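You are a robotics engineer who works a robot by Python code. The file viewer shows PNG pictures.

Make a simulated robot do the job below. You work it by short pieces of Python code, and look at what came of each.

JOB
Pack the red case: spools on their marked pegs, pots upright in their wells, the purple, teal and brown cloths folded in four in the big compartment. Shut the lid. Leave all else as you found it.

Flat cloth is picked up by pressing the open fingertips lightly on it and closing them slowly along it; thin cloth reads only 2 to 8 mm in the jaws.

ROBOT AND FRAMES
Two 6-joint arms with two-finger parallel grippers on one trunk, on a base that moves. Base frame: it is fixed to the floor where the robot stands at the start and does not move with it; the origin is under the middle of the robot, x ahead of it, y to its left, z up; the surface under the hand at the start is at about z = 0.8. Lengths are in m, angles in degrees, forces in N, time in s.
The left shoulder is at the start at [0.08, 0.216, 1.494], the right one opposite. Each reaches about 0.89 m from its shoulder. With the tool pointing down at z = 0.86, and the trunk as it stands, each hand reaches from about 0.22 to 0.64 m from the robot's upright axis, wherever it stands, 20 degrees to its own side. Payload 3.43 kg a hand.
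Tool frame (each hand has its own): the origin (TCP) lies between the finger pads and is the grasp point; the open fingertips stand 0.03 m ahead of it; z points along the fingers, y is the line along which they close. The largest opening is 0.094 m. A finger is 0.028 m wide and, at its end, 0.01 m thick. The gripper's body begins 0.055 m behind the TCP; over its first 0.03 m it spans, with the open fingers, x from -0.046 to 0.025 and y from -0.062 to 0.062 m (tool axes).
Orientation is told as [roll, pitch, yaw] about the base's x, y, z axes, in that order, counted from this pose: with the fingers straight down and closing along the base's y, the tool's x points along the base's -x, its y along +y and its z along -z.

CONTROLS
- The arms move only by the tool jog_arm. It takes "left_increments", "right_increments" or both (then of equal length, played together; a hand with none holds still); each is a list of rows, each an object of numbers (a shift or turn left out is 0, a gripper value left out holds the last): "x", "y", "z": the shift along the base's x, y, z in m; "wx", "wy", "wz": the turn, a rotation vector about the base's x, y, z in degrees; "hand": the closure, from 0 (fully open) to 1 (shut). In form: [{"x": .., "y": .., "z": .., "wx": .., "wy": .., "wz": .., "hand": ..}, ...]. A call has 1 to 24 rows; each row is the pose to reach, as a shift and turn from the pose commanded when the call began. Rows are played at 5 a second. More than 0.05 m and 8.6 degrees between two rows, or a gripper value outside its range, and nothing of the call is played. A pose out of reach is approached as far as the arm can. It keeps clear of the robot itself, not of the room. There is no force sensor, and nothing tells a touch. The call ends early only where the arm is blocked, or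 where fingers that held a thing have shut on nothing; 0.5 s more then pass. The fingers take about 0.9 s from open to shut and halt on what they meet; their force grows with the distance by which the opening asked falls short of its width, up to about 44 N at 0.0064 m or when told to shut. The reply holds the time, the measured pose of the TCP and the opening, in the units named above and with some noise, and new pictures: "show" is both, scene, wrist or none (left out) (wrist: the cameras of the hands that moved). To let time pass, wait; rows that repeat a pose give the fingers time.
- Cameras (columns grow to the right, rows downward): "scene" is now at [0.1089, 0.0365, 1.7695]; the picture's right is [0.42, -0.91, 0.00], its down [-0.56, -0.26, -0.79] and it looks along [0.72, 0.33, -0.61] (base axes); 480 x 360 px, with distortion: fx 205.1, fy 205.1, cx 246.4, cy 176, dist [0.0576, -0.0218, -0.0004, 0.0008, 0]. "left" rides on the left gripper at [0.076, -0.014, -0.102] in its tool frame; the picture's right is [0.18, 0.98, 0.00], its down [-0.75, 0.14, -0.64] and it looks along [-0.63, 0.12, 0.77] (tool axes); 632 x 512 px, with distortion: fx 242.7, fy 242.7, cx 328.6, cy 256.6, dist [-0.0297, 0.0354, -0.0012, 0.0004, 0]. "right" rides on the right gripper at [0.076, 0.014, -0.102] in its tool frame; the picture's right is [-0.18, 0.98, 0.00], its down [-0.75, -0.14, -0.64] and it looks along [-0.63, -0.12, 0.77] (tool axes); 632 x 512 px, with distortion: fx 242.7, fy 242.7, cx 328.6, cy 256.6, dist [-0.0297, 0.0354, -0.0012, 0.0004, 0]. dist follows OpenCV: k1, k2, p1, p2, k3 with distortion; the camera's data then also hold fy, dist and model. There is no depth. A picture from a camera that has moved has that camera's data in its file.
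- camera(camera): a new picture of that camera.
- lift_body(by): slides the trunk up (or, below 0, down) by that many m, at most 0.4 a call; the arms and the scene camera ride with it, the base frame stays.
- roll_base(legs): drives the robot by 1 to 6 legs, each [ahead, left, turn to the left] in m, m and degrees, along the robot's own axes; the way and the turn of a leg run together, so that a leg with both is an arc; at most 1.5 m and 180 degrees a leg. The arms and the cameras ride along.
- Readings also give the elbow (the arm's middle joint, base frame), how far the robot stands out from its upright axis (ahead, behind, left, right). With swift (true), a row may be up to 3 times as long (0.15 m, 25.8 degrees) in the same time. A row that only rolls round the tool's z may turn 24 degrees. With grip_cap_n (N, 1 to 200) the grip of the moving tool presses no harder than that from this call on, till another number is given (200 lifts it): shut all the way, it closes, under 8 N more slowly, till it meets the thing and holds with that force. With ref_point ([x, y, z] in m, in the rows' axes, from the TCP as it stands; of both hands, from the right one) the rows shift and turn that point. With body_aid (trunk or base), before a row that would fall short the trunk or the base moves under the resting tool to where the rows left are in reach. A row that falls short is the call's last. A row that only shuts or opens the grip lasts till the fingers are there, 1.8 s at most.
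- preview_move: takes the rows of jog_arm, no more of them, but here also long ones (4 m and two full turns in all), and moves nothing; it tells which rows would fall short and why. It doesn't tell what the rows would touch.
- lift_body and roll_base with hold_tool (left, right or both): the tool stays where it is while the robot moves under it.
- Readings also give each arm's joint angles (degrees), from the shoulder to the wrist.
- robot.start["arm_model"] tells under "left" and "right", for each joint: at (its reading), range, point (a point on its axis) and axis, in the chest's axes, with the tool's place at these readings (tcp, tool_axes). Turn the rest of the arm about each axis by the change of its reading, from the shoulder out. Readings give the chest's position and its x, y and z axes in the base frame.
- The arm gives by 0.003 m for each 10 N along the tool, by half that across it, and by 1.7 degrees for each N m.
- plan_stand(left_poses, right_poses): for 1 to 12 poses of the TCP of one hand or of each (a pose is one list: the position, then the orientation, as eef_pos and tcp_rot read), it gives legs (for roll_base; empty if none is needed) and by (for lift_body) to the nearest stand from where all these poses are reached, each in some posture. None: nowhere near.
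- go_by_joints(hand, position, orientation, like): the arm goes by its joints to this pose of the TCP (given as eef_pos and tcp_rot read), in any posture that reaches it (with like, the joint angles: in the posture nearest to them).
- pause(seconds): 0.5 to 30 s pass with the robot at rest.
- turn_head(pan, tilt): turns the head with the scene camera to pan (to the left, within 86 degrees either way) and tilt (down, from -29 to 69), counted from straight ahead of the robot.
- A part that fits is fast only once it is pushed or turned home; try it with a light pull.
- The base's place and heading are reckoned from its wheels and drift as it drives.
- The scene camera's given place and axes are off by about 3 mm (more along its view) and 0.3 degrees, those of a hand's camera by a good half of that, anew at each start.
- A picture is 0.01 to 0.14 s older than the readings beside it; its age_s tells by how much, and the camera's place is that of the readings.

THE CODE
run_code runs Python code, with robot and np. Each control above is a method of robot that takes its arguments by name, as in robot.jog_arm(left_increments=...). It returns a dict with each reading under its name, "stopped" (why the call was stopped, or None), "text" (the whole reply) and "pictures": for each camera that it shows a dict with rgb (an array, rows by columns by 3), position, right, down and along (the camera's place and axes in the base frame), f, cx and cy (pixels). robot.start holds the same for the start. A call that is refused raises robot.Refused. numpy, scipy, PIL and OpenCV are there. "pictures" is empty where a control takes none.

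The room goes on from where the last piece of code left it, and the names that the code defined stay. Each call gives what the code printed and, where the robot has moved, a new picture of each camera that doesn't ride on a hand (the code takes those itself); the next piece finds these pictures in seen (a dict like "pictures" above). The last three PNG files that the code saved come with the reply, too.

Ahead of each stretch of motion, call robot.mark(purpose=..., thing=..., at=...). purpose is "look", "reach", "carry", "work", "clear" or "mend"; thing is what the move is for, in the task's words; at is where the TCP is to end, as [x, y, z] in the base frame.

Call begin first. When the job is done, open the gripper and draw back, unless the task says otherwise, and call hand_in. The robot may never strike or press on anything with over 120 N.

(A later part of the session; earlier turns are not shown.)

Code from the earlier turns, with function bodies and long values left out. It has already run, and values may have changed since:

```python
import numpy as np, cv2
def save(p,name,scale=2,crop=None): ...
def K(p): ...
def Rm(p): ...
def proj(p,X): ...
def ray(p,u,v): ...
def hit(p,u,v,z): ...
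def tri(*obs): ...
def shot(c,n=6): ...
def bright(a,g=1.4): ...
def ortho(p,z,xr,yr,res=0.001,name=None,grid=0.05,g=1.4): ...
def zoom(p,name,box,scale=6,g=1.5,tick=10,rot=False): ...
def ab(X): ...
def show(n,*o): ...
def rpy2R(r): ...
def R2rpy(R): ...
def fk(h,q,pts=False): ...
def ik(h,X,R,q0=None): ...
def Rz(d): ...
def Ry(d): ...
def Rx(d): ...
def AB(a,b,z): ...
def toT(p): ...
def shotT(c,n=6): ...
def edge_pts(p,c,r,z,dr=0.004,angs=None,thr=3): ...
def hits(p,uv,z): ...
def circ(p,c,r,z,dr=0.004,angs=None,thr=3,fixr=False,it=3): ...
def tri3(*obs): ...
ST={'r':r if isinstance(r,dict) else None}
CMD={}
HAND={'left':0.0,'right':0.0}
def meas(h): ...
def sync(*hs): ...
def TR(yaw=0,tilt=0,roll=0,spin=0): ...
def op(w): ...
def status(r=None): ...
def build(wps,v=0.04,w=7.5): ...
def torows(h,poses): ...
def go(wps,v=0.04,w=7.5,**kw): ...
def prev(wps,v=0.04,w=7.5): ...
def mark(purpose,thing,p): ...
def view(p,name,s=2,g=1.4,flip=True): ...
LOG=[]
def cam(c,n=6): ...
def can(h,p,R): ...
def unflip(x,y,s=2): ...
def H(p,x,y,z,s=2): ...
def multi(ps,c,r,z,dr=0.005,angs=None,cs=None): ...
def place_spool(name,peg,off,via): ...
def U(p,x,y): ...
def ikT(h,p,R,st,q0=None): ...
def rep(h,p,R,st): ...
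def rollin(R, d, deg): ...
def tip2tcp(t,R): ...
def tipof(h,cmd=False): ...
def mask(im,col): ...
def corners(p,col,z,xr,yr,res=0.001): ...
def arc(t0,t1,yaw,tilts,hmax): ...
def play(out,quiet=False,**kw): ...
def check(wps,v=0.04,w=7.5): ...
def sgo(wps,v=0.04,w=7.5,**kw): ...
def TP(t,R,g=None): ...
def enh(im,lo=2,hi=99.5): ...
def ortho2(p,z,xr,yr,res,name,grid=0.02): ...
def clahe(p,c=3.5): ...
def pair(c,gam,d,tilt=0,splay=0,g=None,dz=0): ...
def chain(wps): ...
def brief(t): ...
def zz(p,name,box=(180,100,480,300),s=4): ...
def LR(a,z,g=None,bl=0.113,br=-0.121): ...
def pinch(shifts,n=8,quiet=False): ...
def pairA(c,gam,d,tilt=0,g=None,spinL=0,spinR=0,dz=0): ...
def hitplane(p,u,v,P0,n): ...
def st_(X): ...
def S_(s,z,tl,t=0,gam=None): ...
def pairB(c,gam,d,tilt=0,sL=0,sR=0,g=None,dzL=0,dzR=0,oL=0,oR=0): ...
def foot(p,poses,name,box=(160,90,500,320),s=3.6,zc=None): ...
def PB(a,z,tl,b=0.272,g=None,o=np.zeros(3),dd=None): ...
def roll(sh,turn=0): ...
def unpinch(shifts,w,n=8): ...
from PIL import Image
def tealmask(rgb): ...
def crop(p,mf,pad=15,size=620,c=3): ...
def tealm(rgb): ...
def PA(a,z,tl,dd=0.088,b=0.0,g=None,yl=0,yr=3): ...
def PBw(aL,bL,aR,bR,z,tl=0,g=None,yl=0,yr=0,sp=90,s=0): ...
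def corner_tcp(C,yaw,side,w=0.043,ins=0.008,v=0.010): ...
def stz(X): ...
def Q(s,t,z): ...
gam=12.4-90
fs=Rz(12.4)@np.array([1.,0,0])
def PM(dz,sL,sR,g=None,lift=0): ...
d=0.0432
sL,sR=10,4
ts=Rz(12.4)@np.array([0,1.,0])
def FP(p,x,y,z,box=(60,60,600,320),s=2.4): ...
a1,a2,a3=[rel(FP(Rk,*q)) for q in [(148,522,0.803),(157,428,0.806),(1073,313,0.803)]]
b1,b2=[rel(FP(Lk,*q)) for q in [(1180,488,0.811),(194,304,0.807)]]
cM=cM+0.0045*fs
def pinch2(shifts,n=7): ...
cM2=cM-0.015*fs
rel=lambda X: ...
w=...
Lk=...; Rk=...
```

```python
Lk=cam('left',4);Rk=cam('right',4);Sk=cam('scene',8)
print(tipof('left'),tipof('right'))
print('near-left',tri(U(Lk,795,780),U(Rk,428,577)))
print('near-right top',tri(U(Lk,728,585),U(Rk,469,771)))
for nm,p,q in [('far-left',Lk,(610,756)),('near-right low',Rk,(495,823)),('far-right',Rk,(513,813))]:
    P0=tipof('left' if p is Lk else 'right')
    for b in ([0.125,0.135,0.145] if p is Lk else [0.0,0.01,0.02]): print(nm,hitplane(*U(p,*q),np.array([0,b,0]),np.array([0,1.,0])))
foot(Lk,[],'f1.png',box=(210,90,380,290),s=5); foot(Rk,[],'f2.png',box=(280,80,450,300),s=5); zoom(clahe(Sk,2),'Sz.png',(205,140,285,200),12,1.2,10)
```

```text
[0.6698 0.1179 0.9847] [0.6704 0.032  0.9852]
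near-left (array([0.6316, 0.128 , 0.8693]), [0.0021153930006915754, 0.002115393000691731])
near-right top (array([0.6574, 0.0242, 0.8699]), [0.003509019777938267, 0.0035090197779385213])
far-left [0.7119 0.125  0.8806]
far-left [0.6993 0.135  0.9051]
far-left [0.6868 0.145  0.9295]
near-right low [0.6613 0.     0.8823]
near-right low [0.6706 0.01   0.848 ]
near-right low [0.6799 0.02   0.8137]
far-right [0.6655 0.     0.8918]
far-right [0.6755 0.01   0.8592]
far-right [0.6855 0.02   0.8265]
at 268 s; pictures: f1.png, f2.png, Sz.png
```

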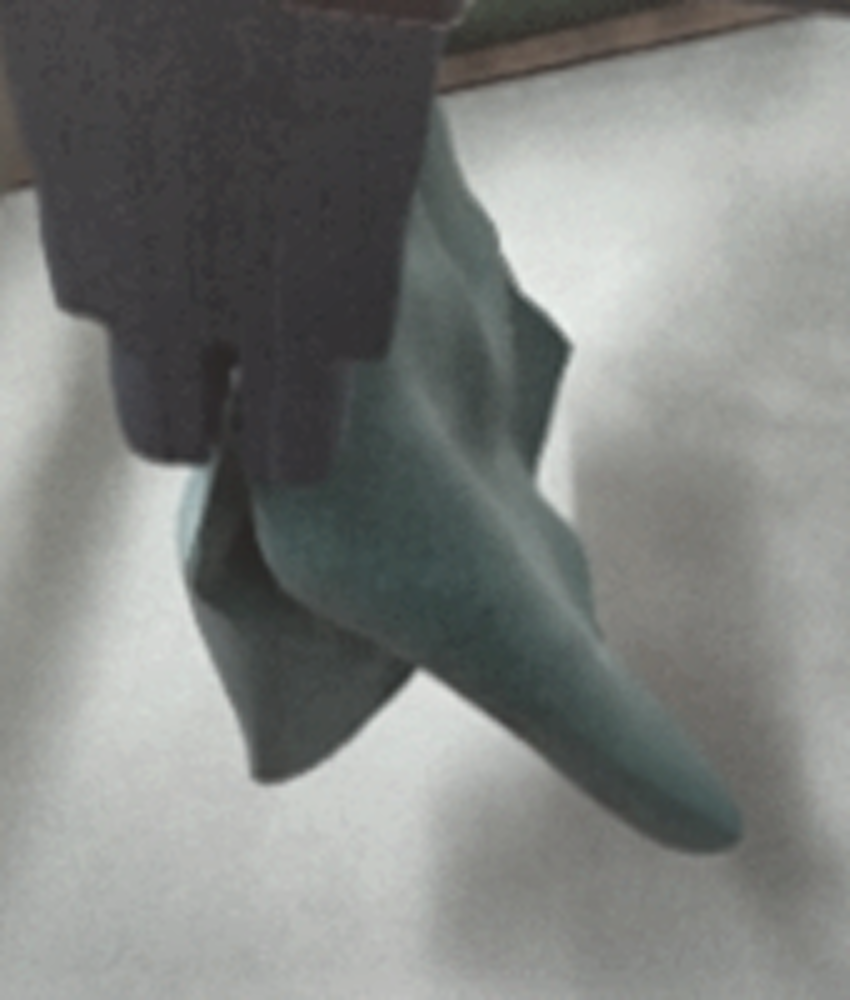

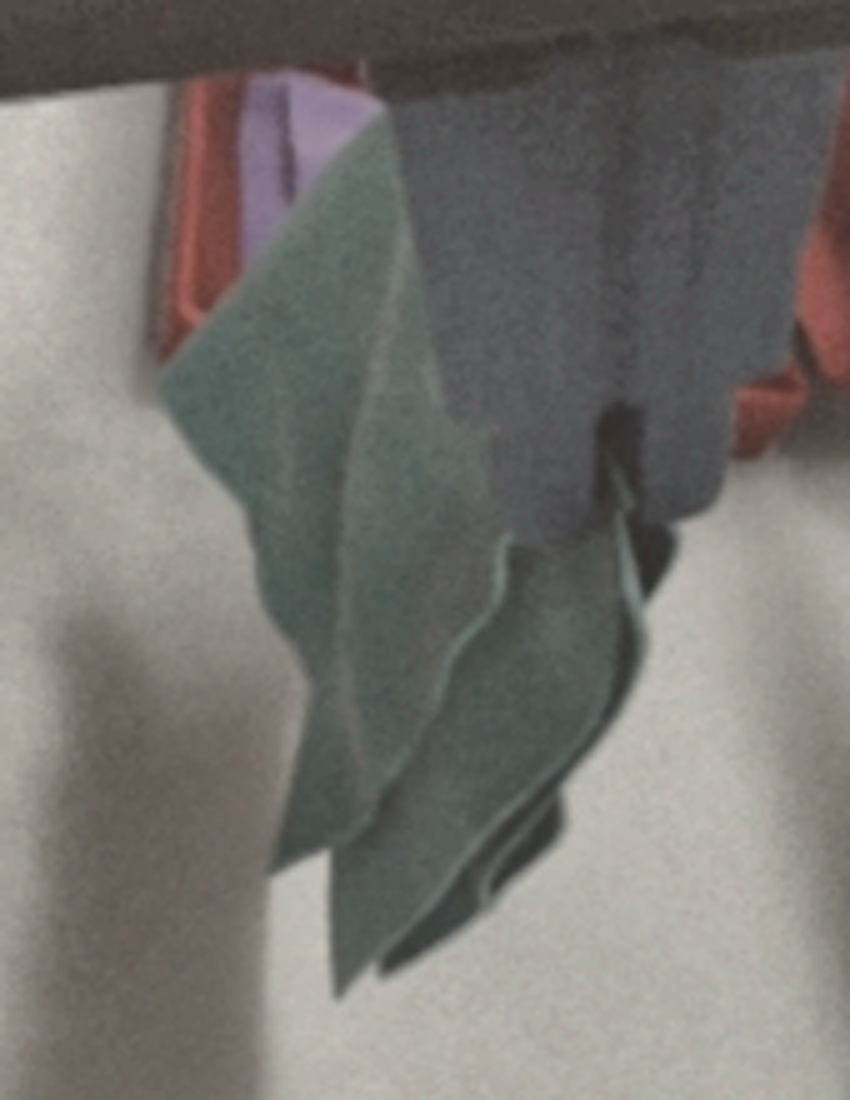

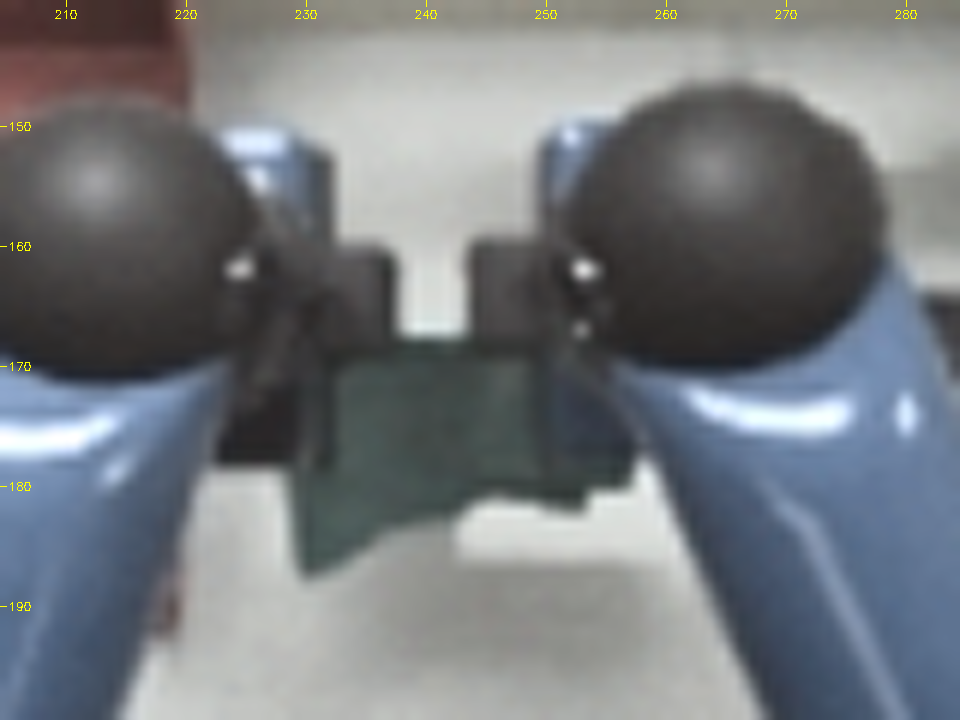

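```python
def PC(a,z,tl,b=0.275,g=None,o=np.zeros(3)): return pairB(np.array([a,b,z])-o,0,d,tl,7,7,g)
o=np.array([0.014,0.197,0])
for oz in [0,-0.025]:
    oo=o+[0,0,oz]
    print(chain([PC(0.60,0.975,20,o=oo),PC(0.585,0.955,15,o=oo),PC(0.62,0.935,13,o=oo),PC(0.68,0.915,10,o=oo),PC(0.73,0.885,6,o=oo),PC(0.76,0.85,2,o=oo),PC(0.777,0.822,0,o=oo),PC(0.81,0.822,0,o=oo)])[:300])
```

```text
left hand would fall short: row 8 (row 8: the arm is stretched; short by 0.006 m and 0.0 degrees; the last pose is in reach with the trunk moved by -0.15 m; with body_aid the robot looks for a place from which the rows are in reach)
right hand would fall short: row 8 (row 8: the arm is stretched; sh
right hand would fall short: row 8 (row 8: the arm is stretched; short by 0.004 m and 0.0 degrees; the last pose is in reach with the trunk moved by -0.15 m; with body_aid the robot looks for a place from which the rows are in reach)
at 268 s; pictures: scene
```

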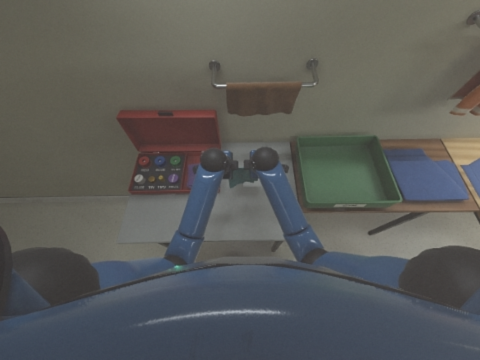

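```python
mark('carry','teal cloth: into the big compartment',[0.777,0.275,0.852])
roll([0.014,0.205,0])
Lk=cam('left',4);Rk=cam('right',4);Sk=cam('scene',4)
ortho2(Lk,0.84,(0.58,0.90),(0.14,0.42),0.0003,'oL.png');ortho2(Rk,0.84,(0.58,0.90),(0.14,0.42),0.0003,'oR.png')
```

```text
left [0.6704 0.3262 1.0115] rpy [ 25.4  -6.7 -92.8] open 0.0023 err [0. 0. 0.] q [-20.0, 2.0, 0.0, 114.5, -1.5, -90.3, -71.8]
right [0.6707 0.2325 1.0119] rpy [-25.1  -6.4  93. ] open 0.0035 err [0. 0. 0.] q [-26.8, 5.0, 0.0, 111.0, -4.5, -90.6, -65.7]
t 270.2 chest [0.1746 0.256  1.4481] stopped None
[0.0856, 0.2921, 18.2]
at 270 s; pictures: scene, oL.png, oR.png
```

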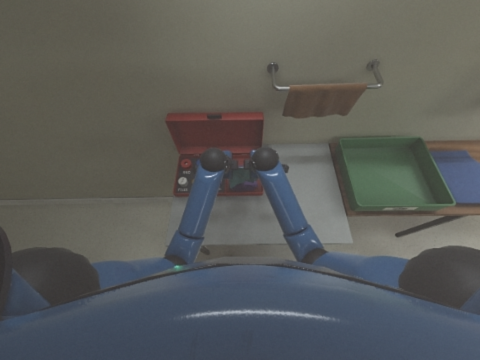

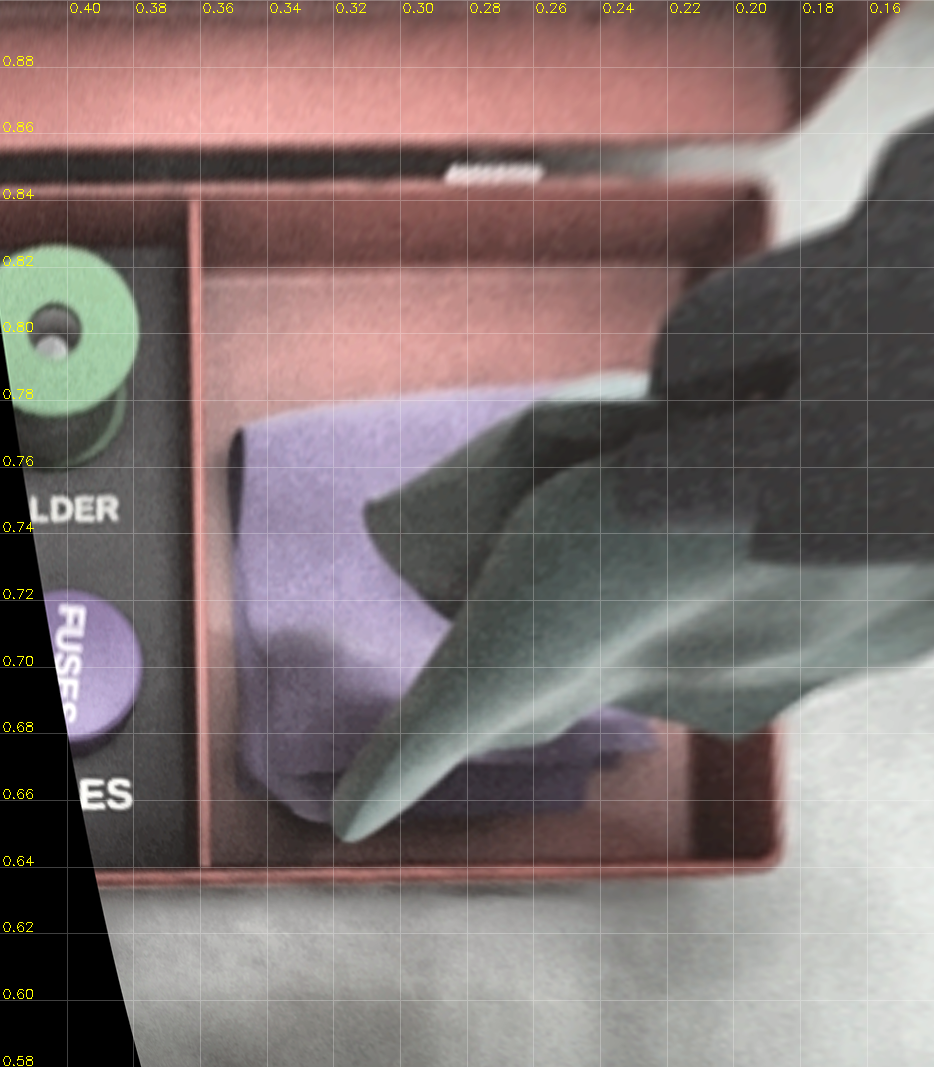

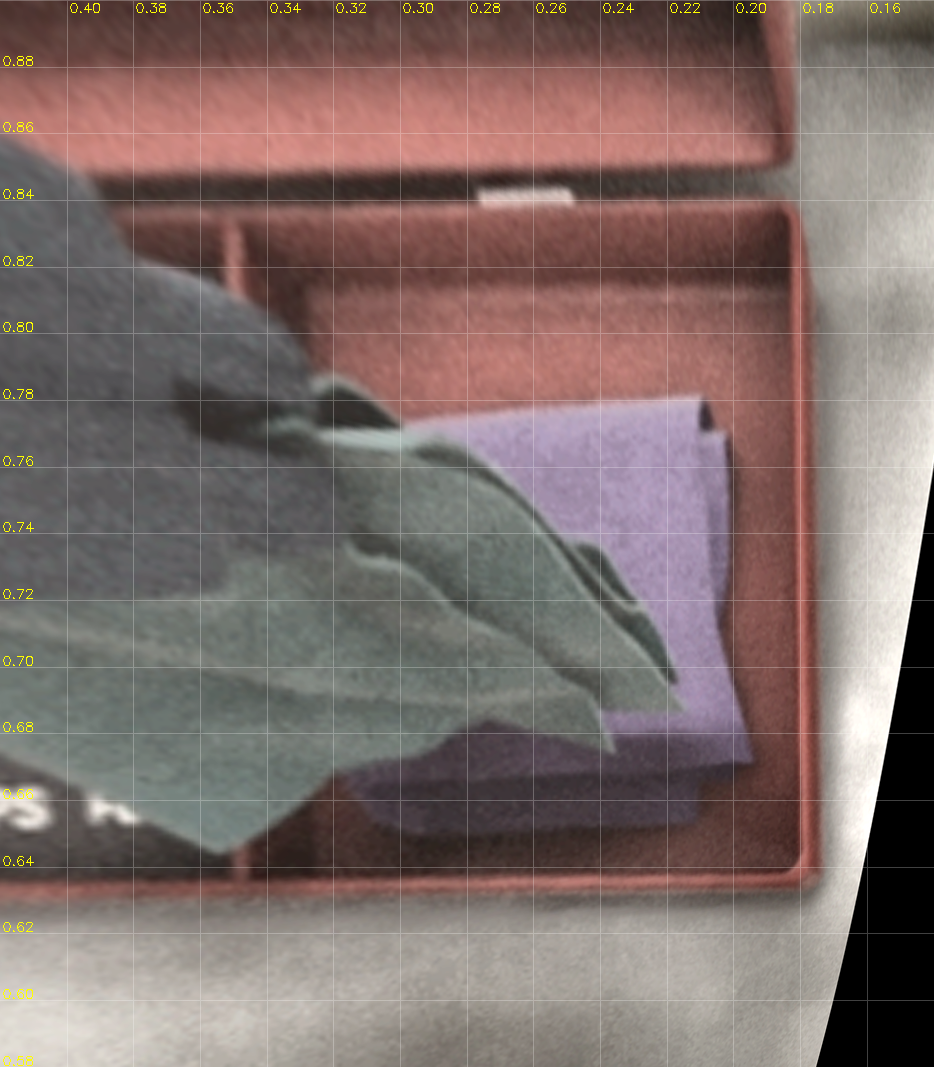

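```python
ST['r']=robot.lift_body(by=-0.025); sync()
w=[PC(0.63,0.972,21,0.278),PC(0.578,0.96,14),PC(0.598,0.937,12),PC(0.675,0.918,9),PC(0.728,0.887,6),PC(0.757,0.858,4)]
if sgo(w,v=0.028):
    Lk=cam('left',4);Rk=cam('right',4)
    foot(Lk,[],'f1.png',box=(150,60,480,300),s=4); foot(Rk,[],'f2.png',box=(180,60,510,300),s=4)
```

```text
12 rows
left [0.7559 0.3234 0.886 ] rpy [  4.   -7.2 -90.5] open 0.0023 err [ 1.   1.6 -1.7] q [-14.0, 24.3, 0.0, 69.0, 6.1, -87.6, -76.3]
right [0.7562 0.2296 0.8865] rpy [-4.1 -6.9 90.7] open 0.0035 err [ 1.3  1.5 -1.2] q [-18.8, 26.6, 0.0, 65.3, 5.3, -85.8, -71.8]
t 275.3 chest [0.1752 0.2542 1.4235] stopped None
at 275 s; pictures: scene, f1.png, f2.png
```

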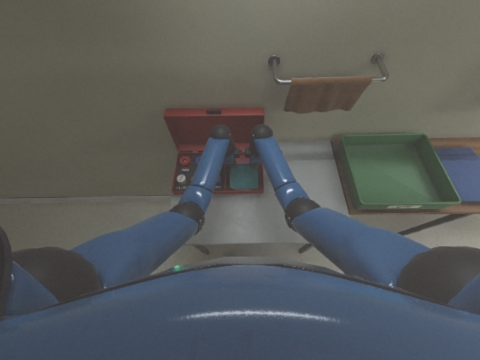

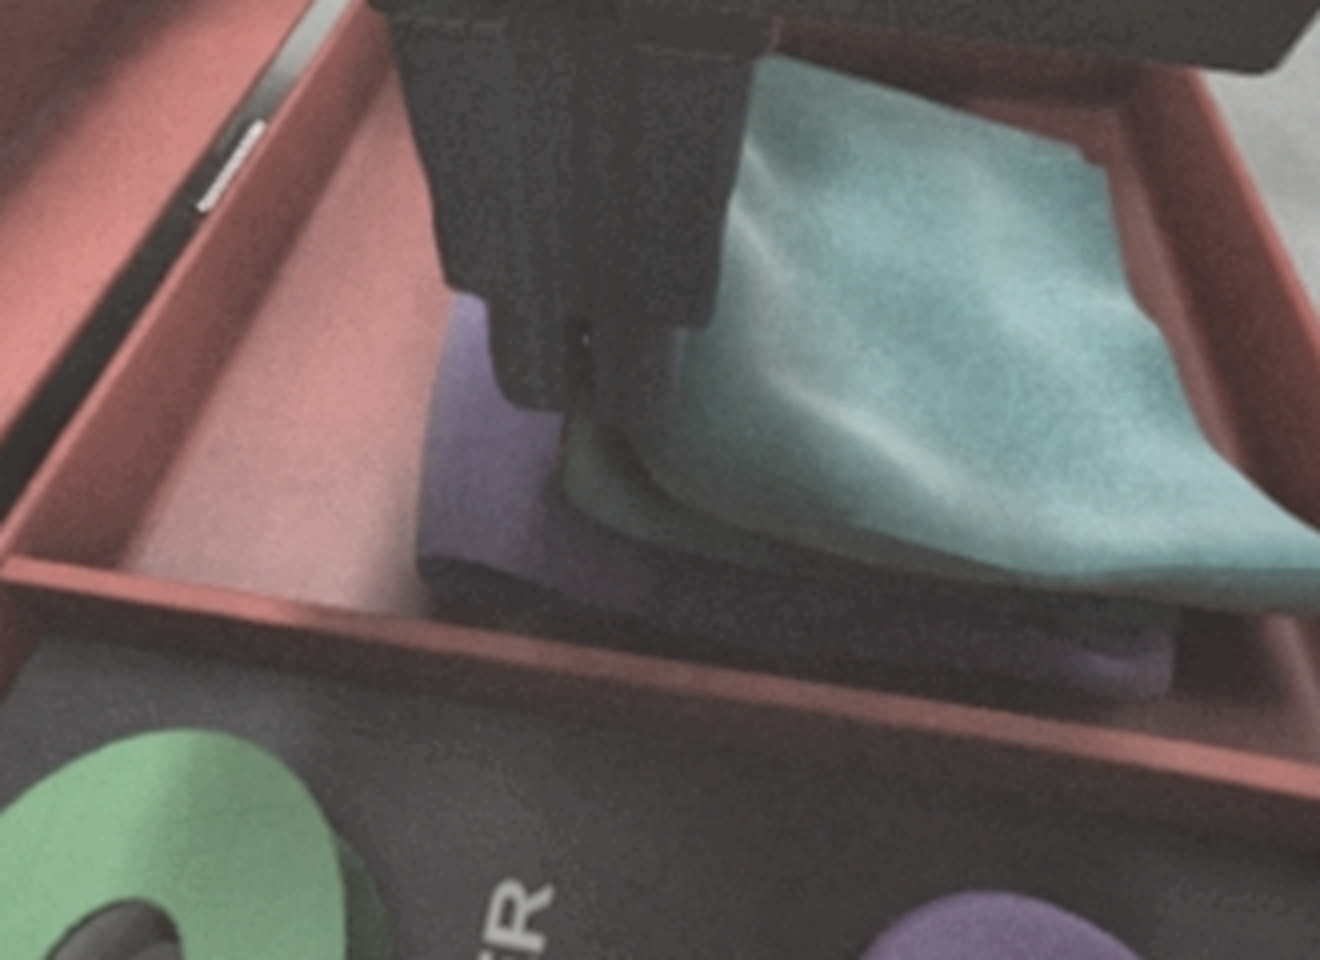

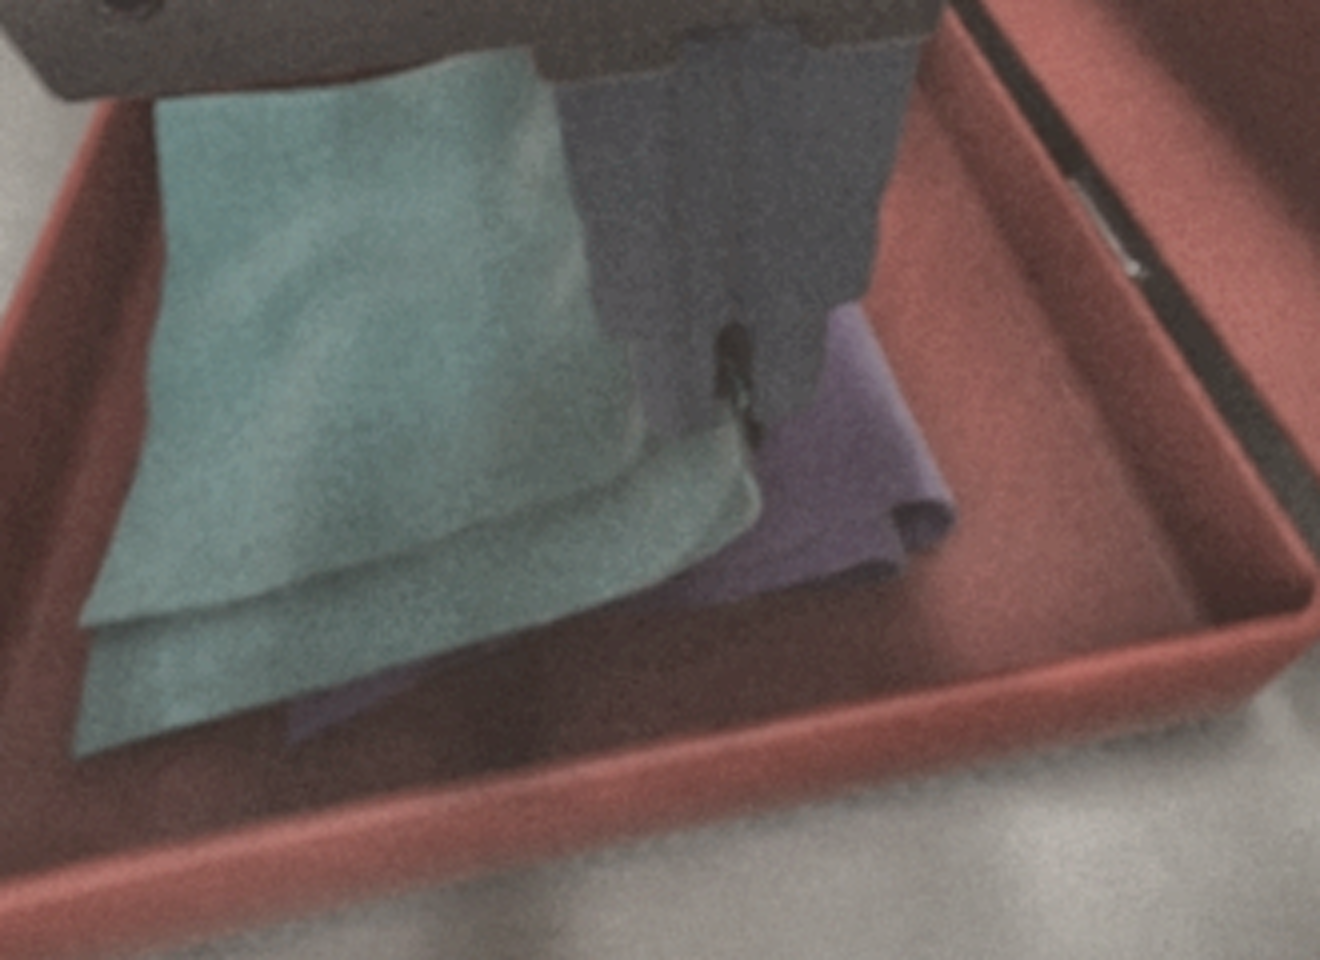

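```python
w=[dict(PC(0.772,0.836,3,0.276),n=1.5),dict(PC(0.779,0.8225,3,0.276),n=1.5),dict(PC(0.786,0.822,3,0.276,op(0.016)),n=2),dict(PC(0.797,0.823,4,0.276,op(0.028)),n=2),dict(PC(0.808,0.828,5,0.276,op(0.03)),n=2),
   dict(PC(0.803,0.85,7,0.276,op(0.03)),n=1.3),{'left':TP([0.765,0.335,0.895],TR(0,10,-7,-90),op(0.03)),'right':TP([0.765,0.21,0.895],TR(0,10,7,90),op(0.03)),'n':2}]
if sgo(w,v=0.03):
    Lk=cam('left',4);Rk=cam('right',4)
    foot(Lk,[],'f1.png',box=(150,60,480,300),s=4); foot(Rk,[],'f2.png',box=(180,60,510,300),s=4)
```

```text
13 rows
left [0.7598 0.3403 0.924 ] rpy [  9.9  -6.9 -91.3] open 0.0287 err [ 0.   1.6 -0.3] q [-12.6, 20.9, 0.0, 80.6, 4.7, -90.3, -77.7]
right [0.7599 0.2071 0.9242] rpy [-10.   -7.1  91.3] open 0.0293 err [ 0.1  0.8 -0.1] q [-16.8, 22.4, 0.0, 78.2, 4.0, -89.1, -73.5]
t 279.1 chest [0.1748 0.2542 1.4235] stopped None
at 279 s; pictures: scene, f1.png, f2.png
```

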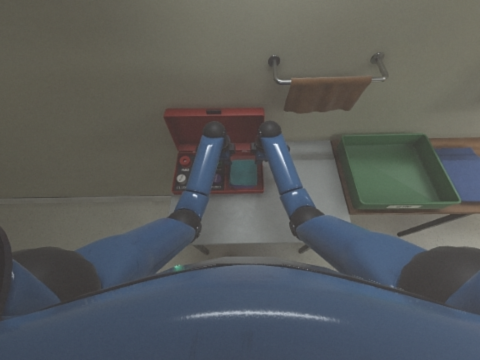

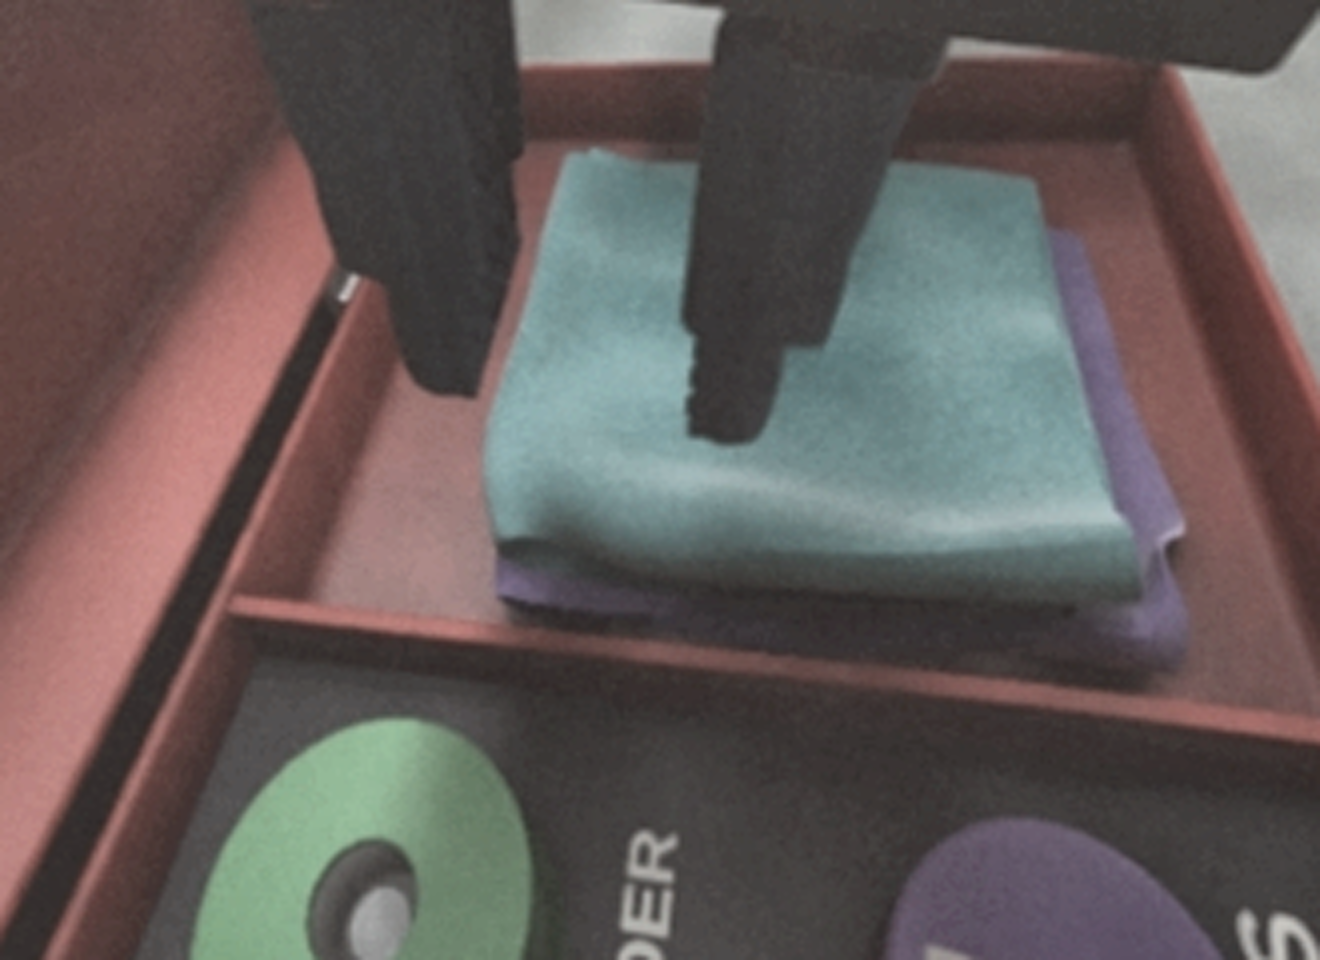

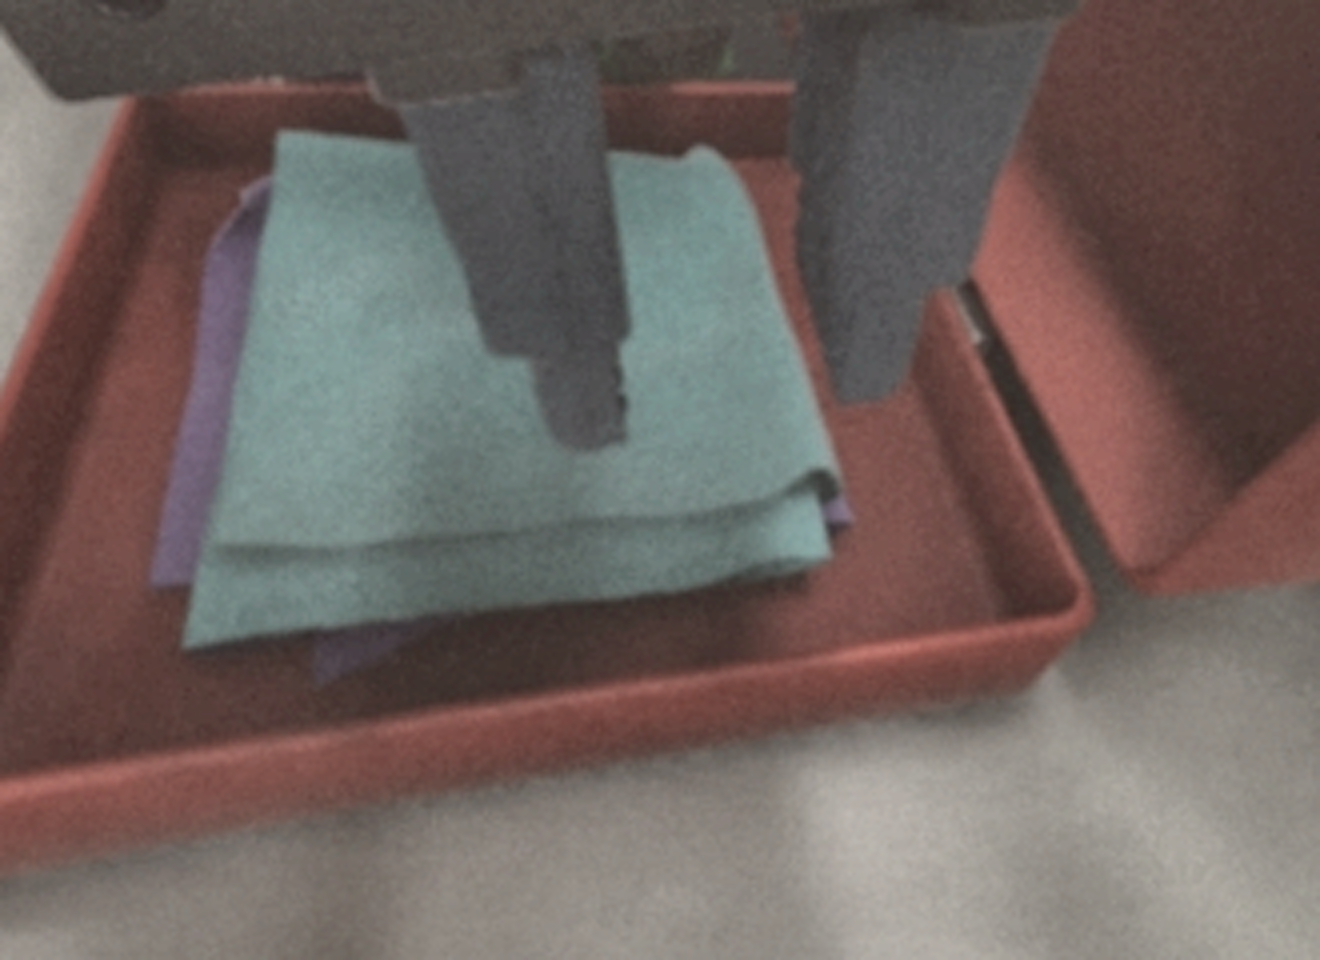

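```python
bl=(150,60,480,300); br=(180,60,510,300)
def FU(p,x,y,box,s=4): return (p,box[2]-x/s-0.5,box[3]-y/s-0.5)
for nm,l_,r_ in [('teal near-left',(1125,520),(280,130)),('teal near-right',(1033,180),(186,648)),('teal far-right',(570,153),(822,470)),('teal far-left',(500,540),(705,147)),('purple low',(1080,233),(152,585))]:
    X,e=tri(FU(Lk,*l_,bl),FU(Rk,*r_,br)); print(nm,X,np.round(e,4))
print('purple corner',hit(*FU(Rk,320,683,br),0.81),hit(*FU(Rk,320,683,br),0.815),'purple fold',hit(*FU(Rk,852,520,br),0.812))
def brownm(rgb):
    hsv=cv2.cvtColor(rgb,cv2.COLOR_RGB2HSV); return (hsv[...,0]>7)&(hsv[...,0]<17)&(hsv[...,1]>60)
for p in LOG:
    uv=proj(p,np.array([[0.855,0.12,1.09],[0.855,-0.13,1.09],[0.855,-0.13,1.22],[0.855,0.12,1.22]])); h_,w_=p['rgb'].shape[:2]
    dep=(np.array([0.855,0,1.15])-p['position'])@p['along']
    ins=[(10<u<w_-10 and 10<v<h_-10 and dep>0) for u,v in uv]
    if p['name']!='scene' and sum(ins)>0 and brownm(p['rgb']).sum()>4000: print(p['i'],p['name'],p['position'],ins,brownm(p['rgb']).sum())
```

```text
teal near-left [0.6771 0.3282 0.8396] [0.0017 0.0017]
teal near-right [0.6734 0.2081 0.8122] [0.0015 0.0015]
teal far-right [0.8018 0.223  0.832 ] [0.0038 0.0038]
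teal far-left [0.795  0.3379 0.8257] [0.0024 0.0024]
purple low [0.6628 0.2239 0.8071] [0.0013 0.0013]
purple corner [0.6962 0.1996 0.81  ] [0.697  0.1976 0.815 ] purple fold [0.809  0.2202 0.812 ]
52 right [ 0.333  -0.16    0.8795] [np.True_, np.True_, np.True_, np.True_] 10957
55 right [ 0.3374 -0.161   0.8809] [np.True_, np.True_, np.True_, np.True_] 10717
73 left [0.404  0.0139 1.1568] [np.True_, np.True_, np.True_, np.True_] 5263
76 left [0.404  0.014  1.1566] [np.True_, np.True_, np.True_, np.True_] 5231
92 left [0.5262 0.2199 1.182 ] [np.True_, np.True_, np.True_, np.False_] 19284
93 right [ 0.5253 -0.0503  1.1828] [np.True_, np.False_, np.False_, np.True_] 26440
130 right [ 0.4692 -0.0804  1.1475] [np.True_, np.True_, np.True_, np.True_] 4523
141 left [0.4216 0.0104 1.1577] [np.True_, np.True_, np.True_, np.True_] 5282
144 left [0.4225 0.0106 1.1578] [np.True_, np.True_, np.True_, np.True_] 5368
161 left [0.6046 0.2095 1.0884] [np.False_, np.True_, np.False_, np.False_] 4925
162 right [ 0.6051 -0.0607  1.0901] [np.True_, np.False_, np.False_, np.False_] 10169
164 left [0.6051 0.2099 1.0881] [np.False_, np.True_, np.False_, np.False_] 4811
165 right [ 0.6049 -0.0606  1.0901] [np.True_, np.False_, np.False_, np.False_] 10168
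at 279 s; pictures: none, as the robot has not moved
```

```python
Rp=[p for p in LOG if p['name']=='right'][-2]
print('before final',hit(*FU(Rp,285,745,br),0.812),hit(*FU(Rp,952,515,br),0.814))
Rk=cam('right',24); Lk=cam('left',24)
def st(p,name,box,s=7,lo=2,hi=98):
    x0,y0,x1,y1=box; im=p['rgb'][y0:y1,x0:x1].astype(float); a,b=np.percentile(im,lo),np.percentile(im,hi)
    im=(np.clip((im-a+6)/(b-a+6),0,1)**0.6*255).astype(np.uint8)
    Image.fromarray(cv2.resize(np.ascontiguousarray(im[::-1,::-1]),None,fx=s,fy=s,interpolation=cv2.INTER_CUBIC)).save(name)
st(Rk,'f2.png',(285,110,485,200)); st(Lk,'f1.png',(170,115,370,200))
```

```text
before final [0.6861 0.1999 0.812 ] [0.7998 0.2188 0.814 ]
at 279 s; pictures: f2.png, f1.png
```

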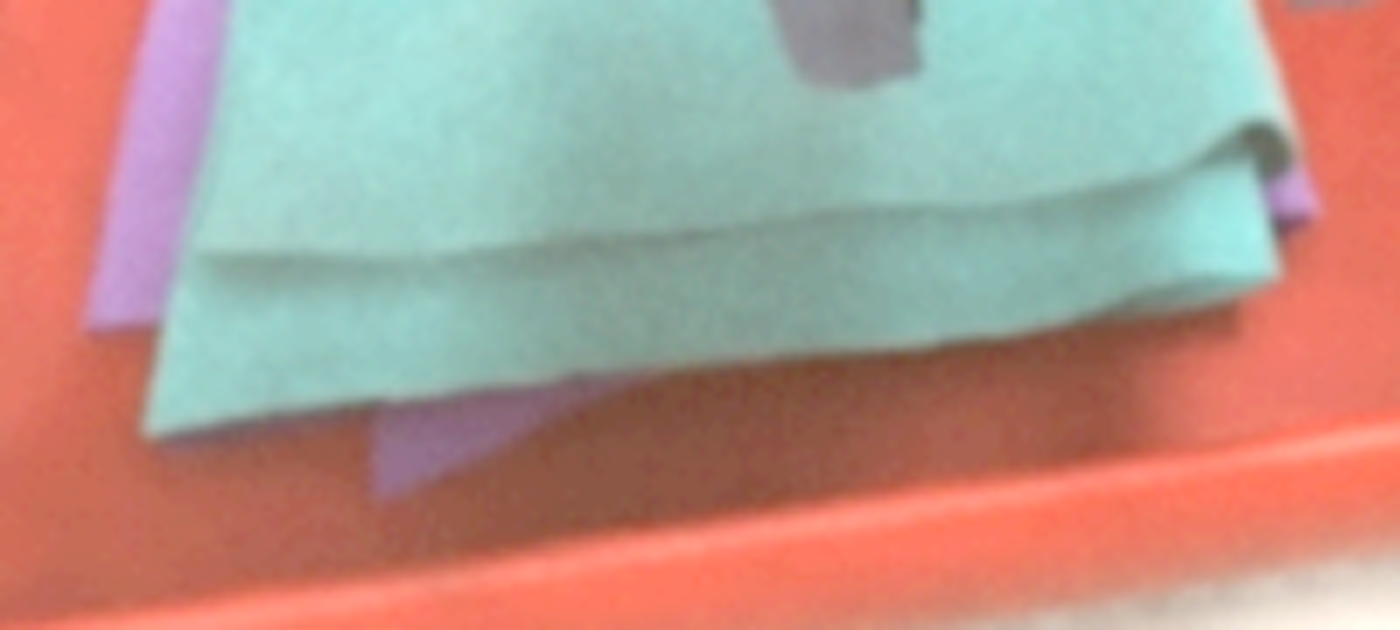

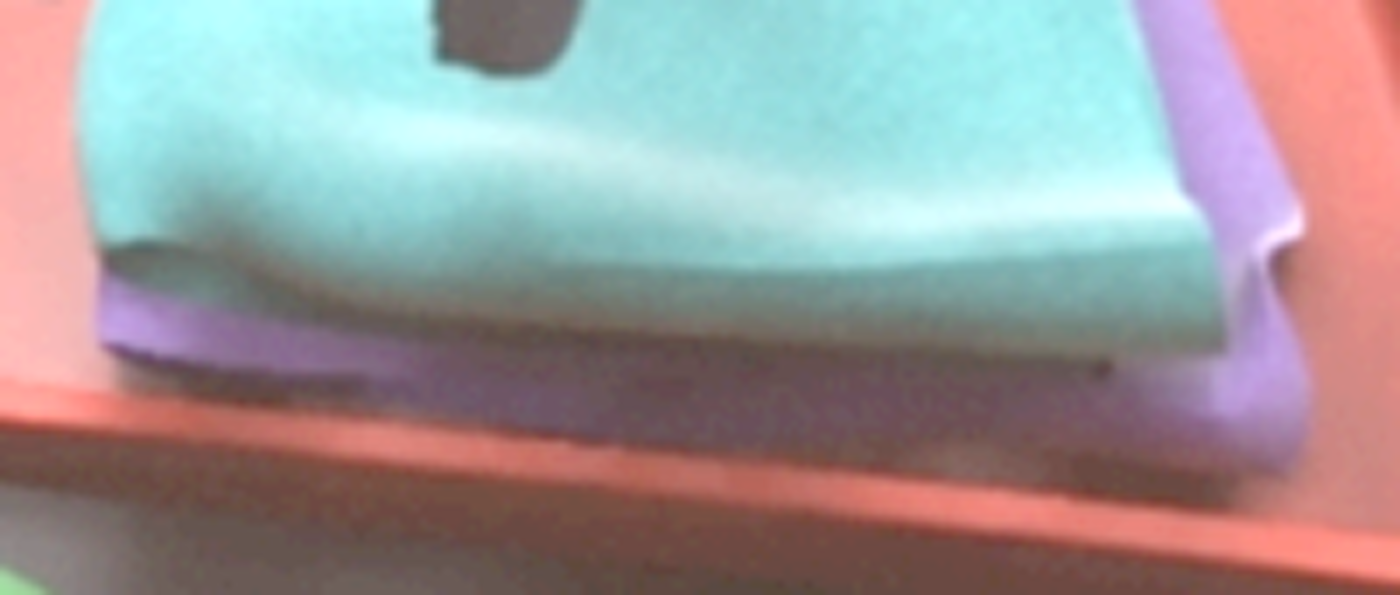

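```python
bl2=(170,115,370,200)
for nm,q,z in [('dark spot',(1105,370),0.818),('low end',(1300,430),0.812),('low end2',(1303,225),0.818),('low corner',(1270,470),0.808),('fold',(100,340),0.817),('teal end',(1225,350),0.83)]:
    print(nm,hit(*FU(Lk,*q,bl2,7),z))
ortho2(Lk,0.816,(0.63,0.85),(0.27,0.39),0.00015,'oL.png')
```

```text
dark spot [0.6854 0.336  0.818 ]
low end [0.6655 0.3373 0.812 ]
low end2 [0.6617 0.3167 0.818 ]
low corner [0.6682 0.3402 0.808 ]
fold [0.798  0.3452 0.817 ]
teal end [0.6765 0.3382 0.83  ]
at 279 s; pictures: oL.png
```

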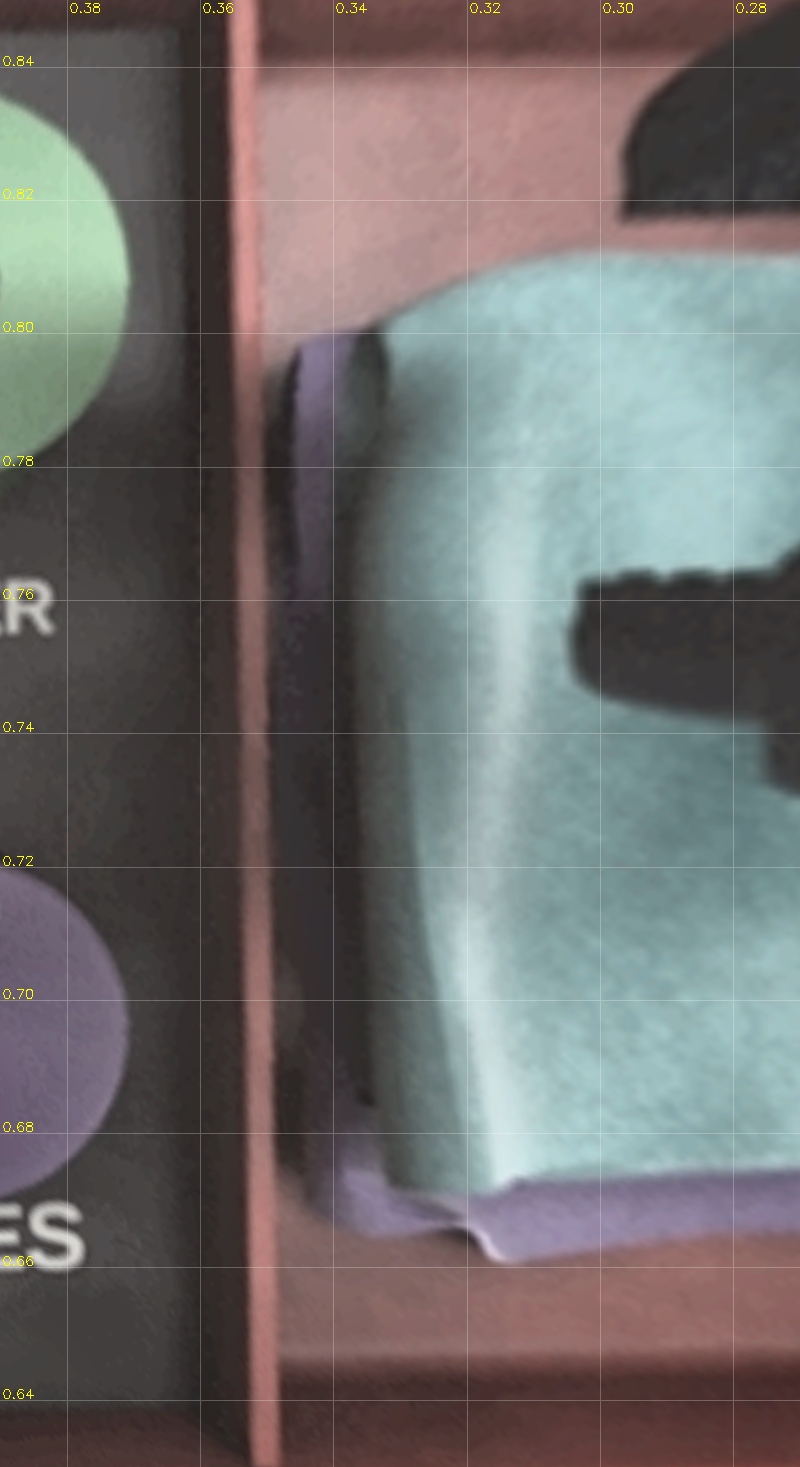

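```python
view(LOG[92],'A.png');view(LOG[93],'B.png')
Sk=cam('scene',16); zoom(clahe(Sk,2),'Sz.png',(262,45,398,125),10,1.2,10)
```

```text
at 279 s; pictures: A.png, B.png, Sz.png
```

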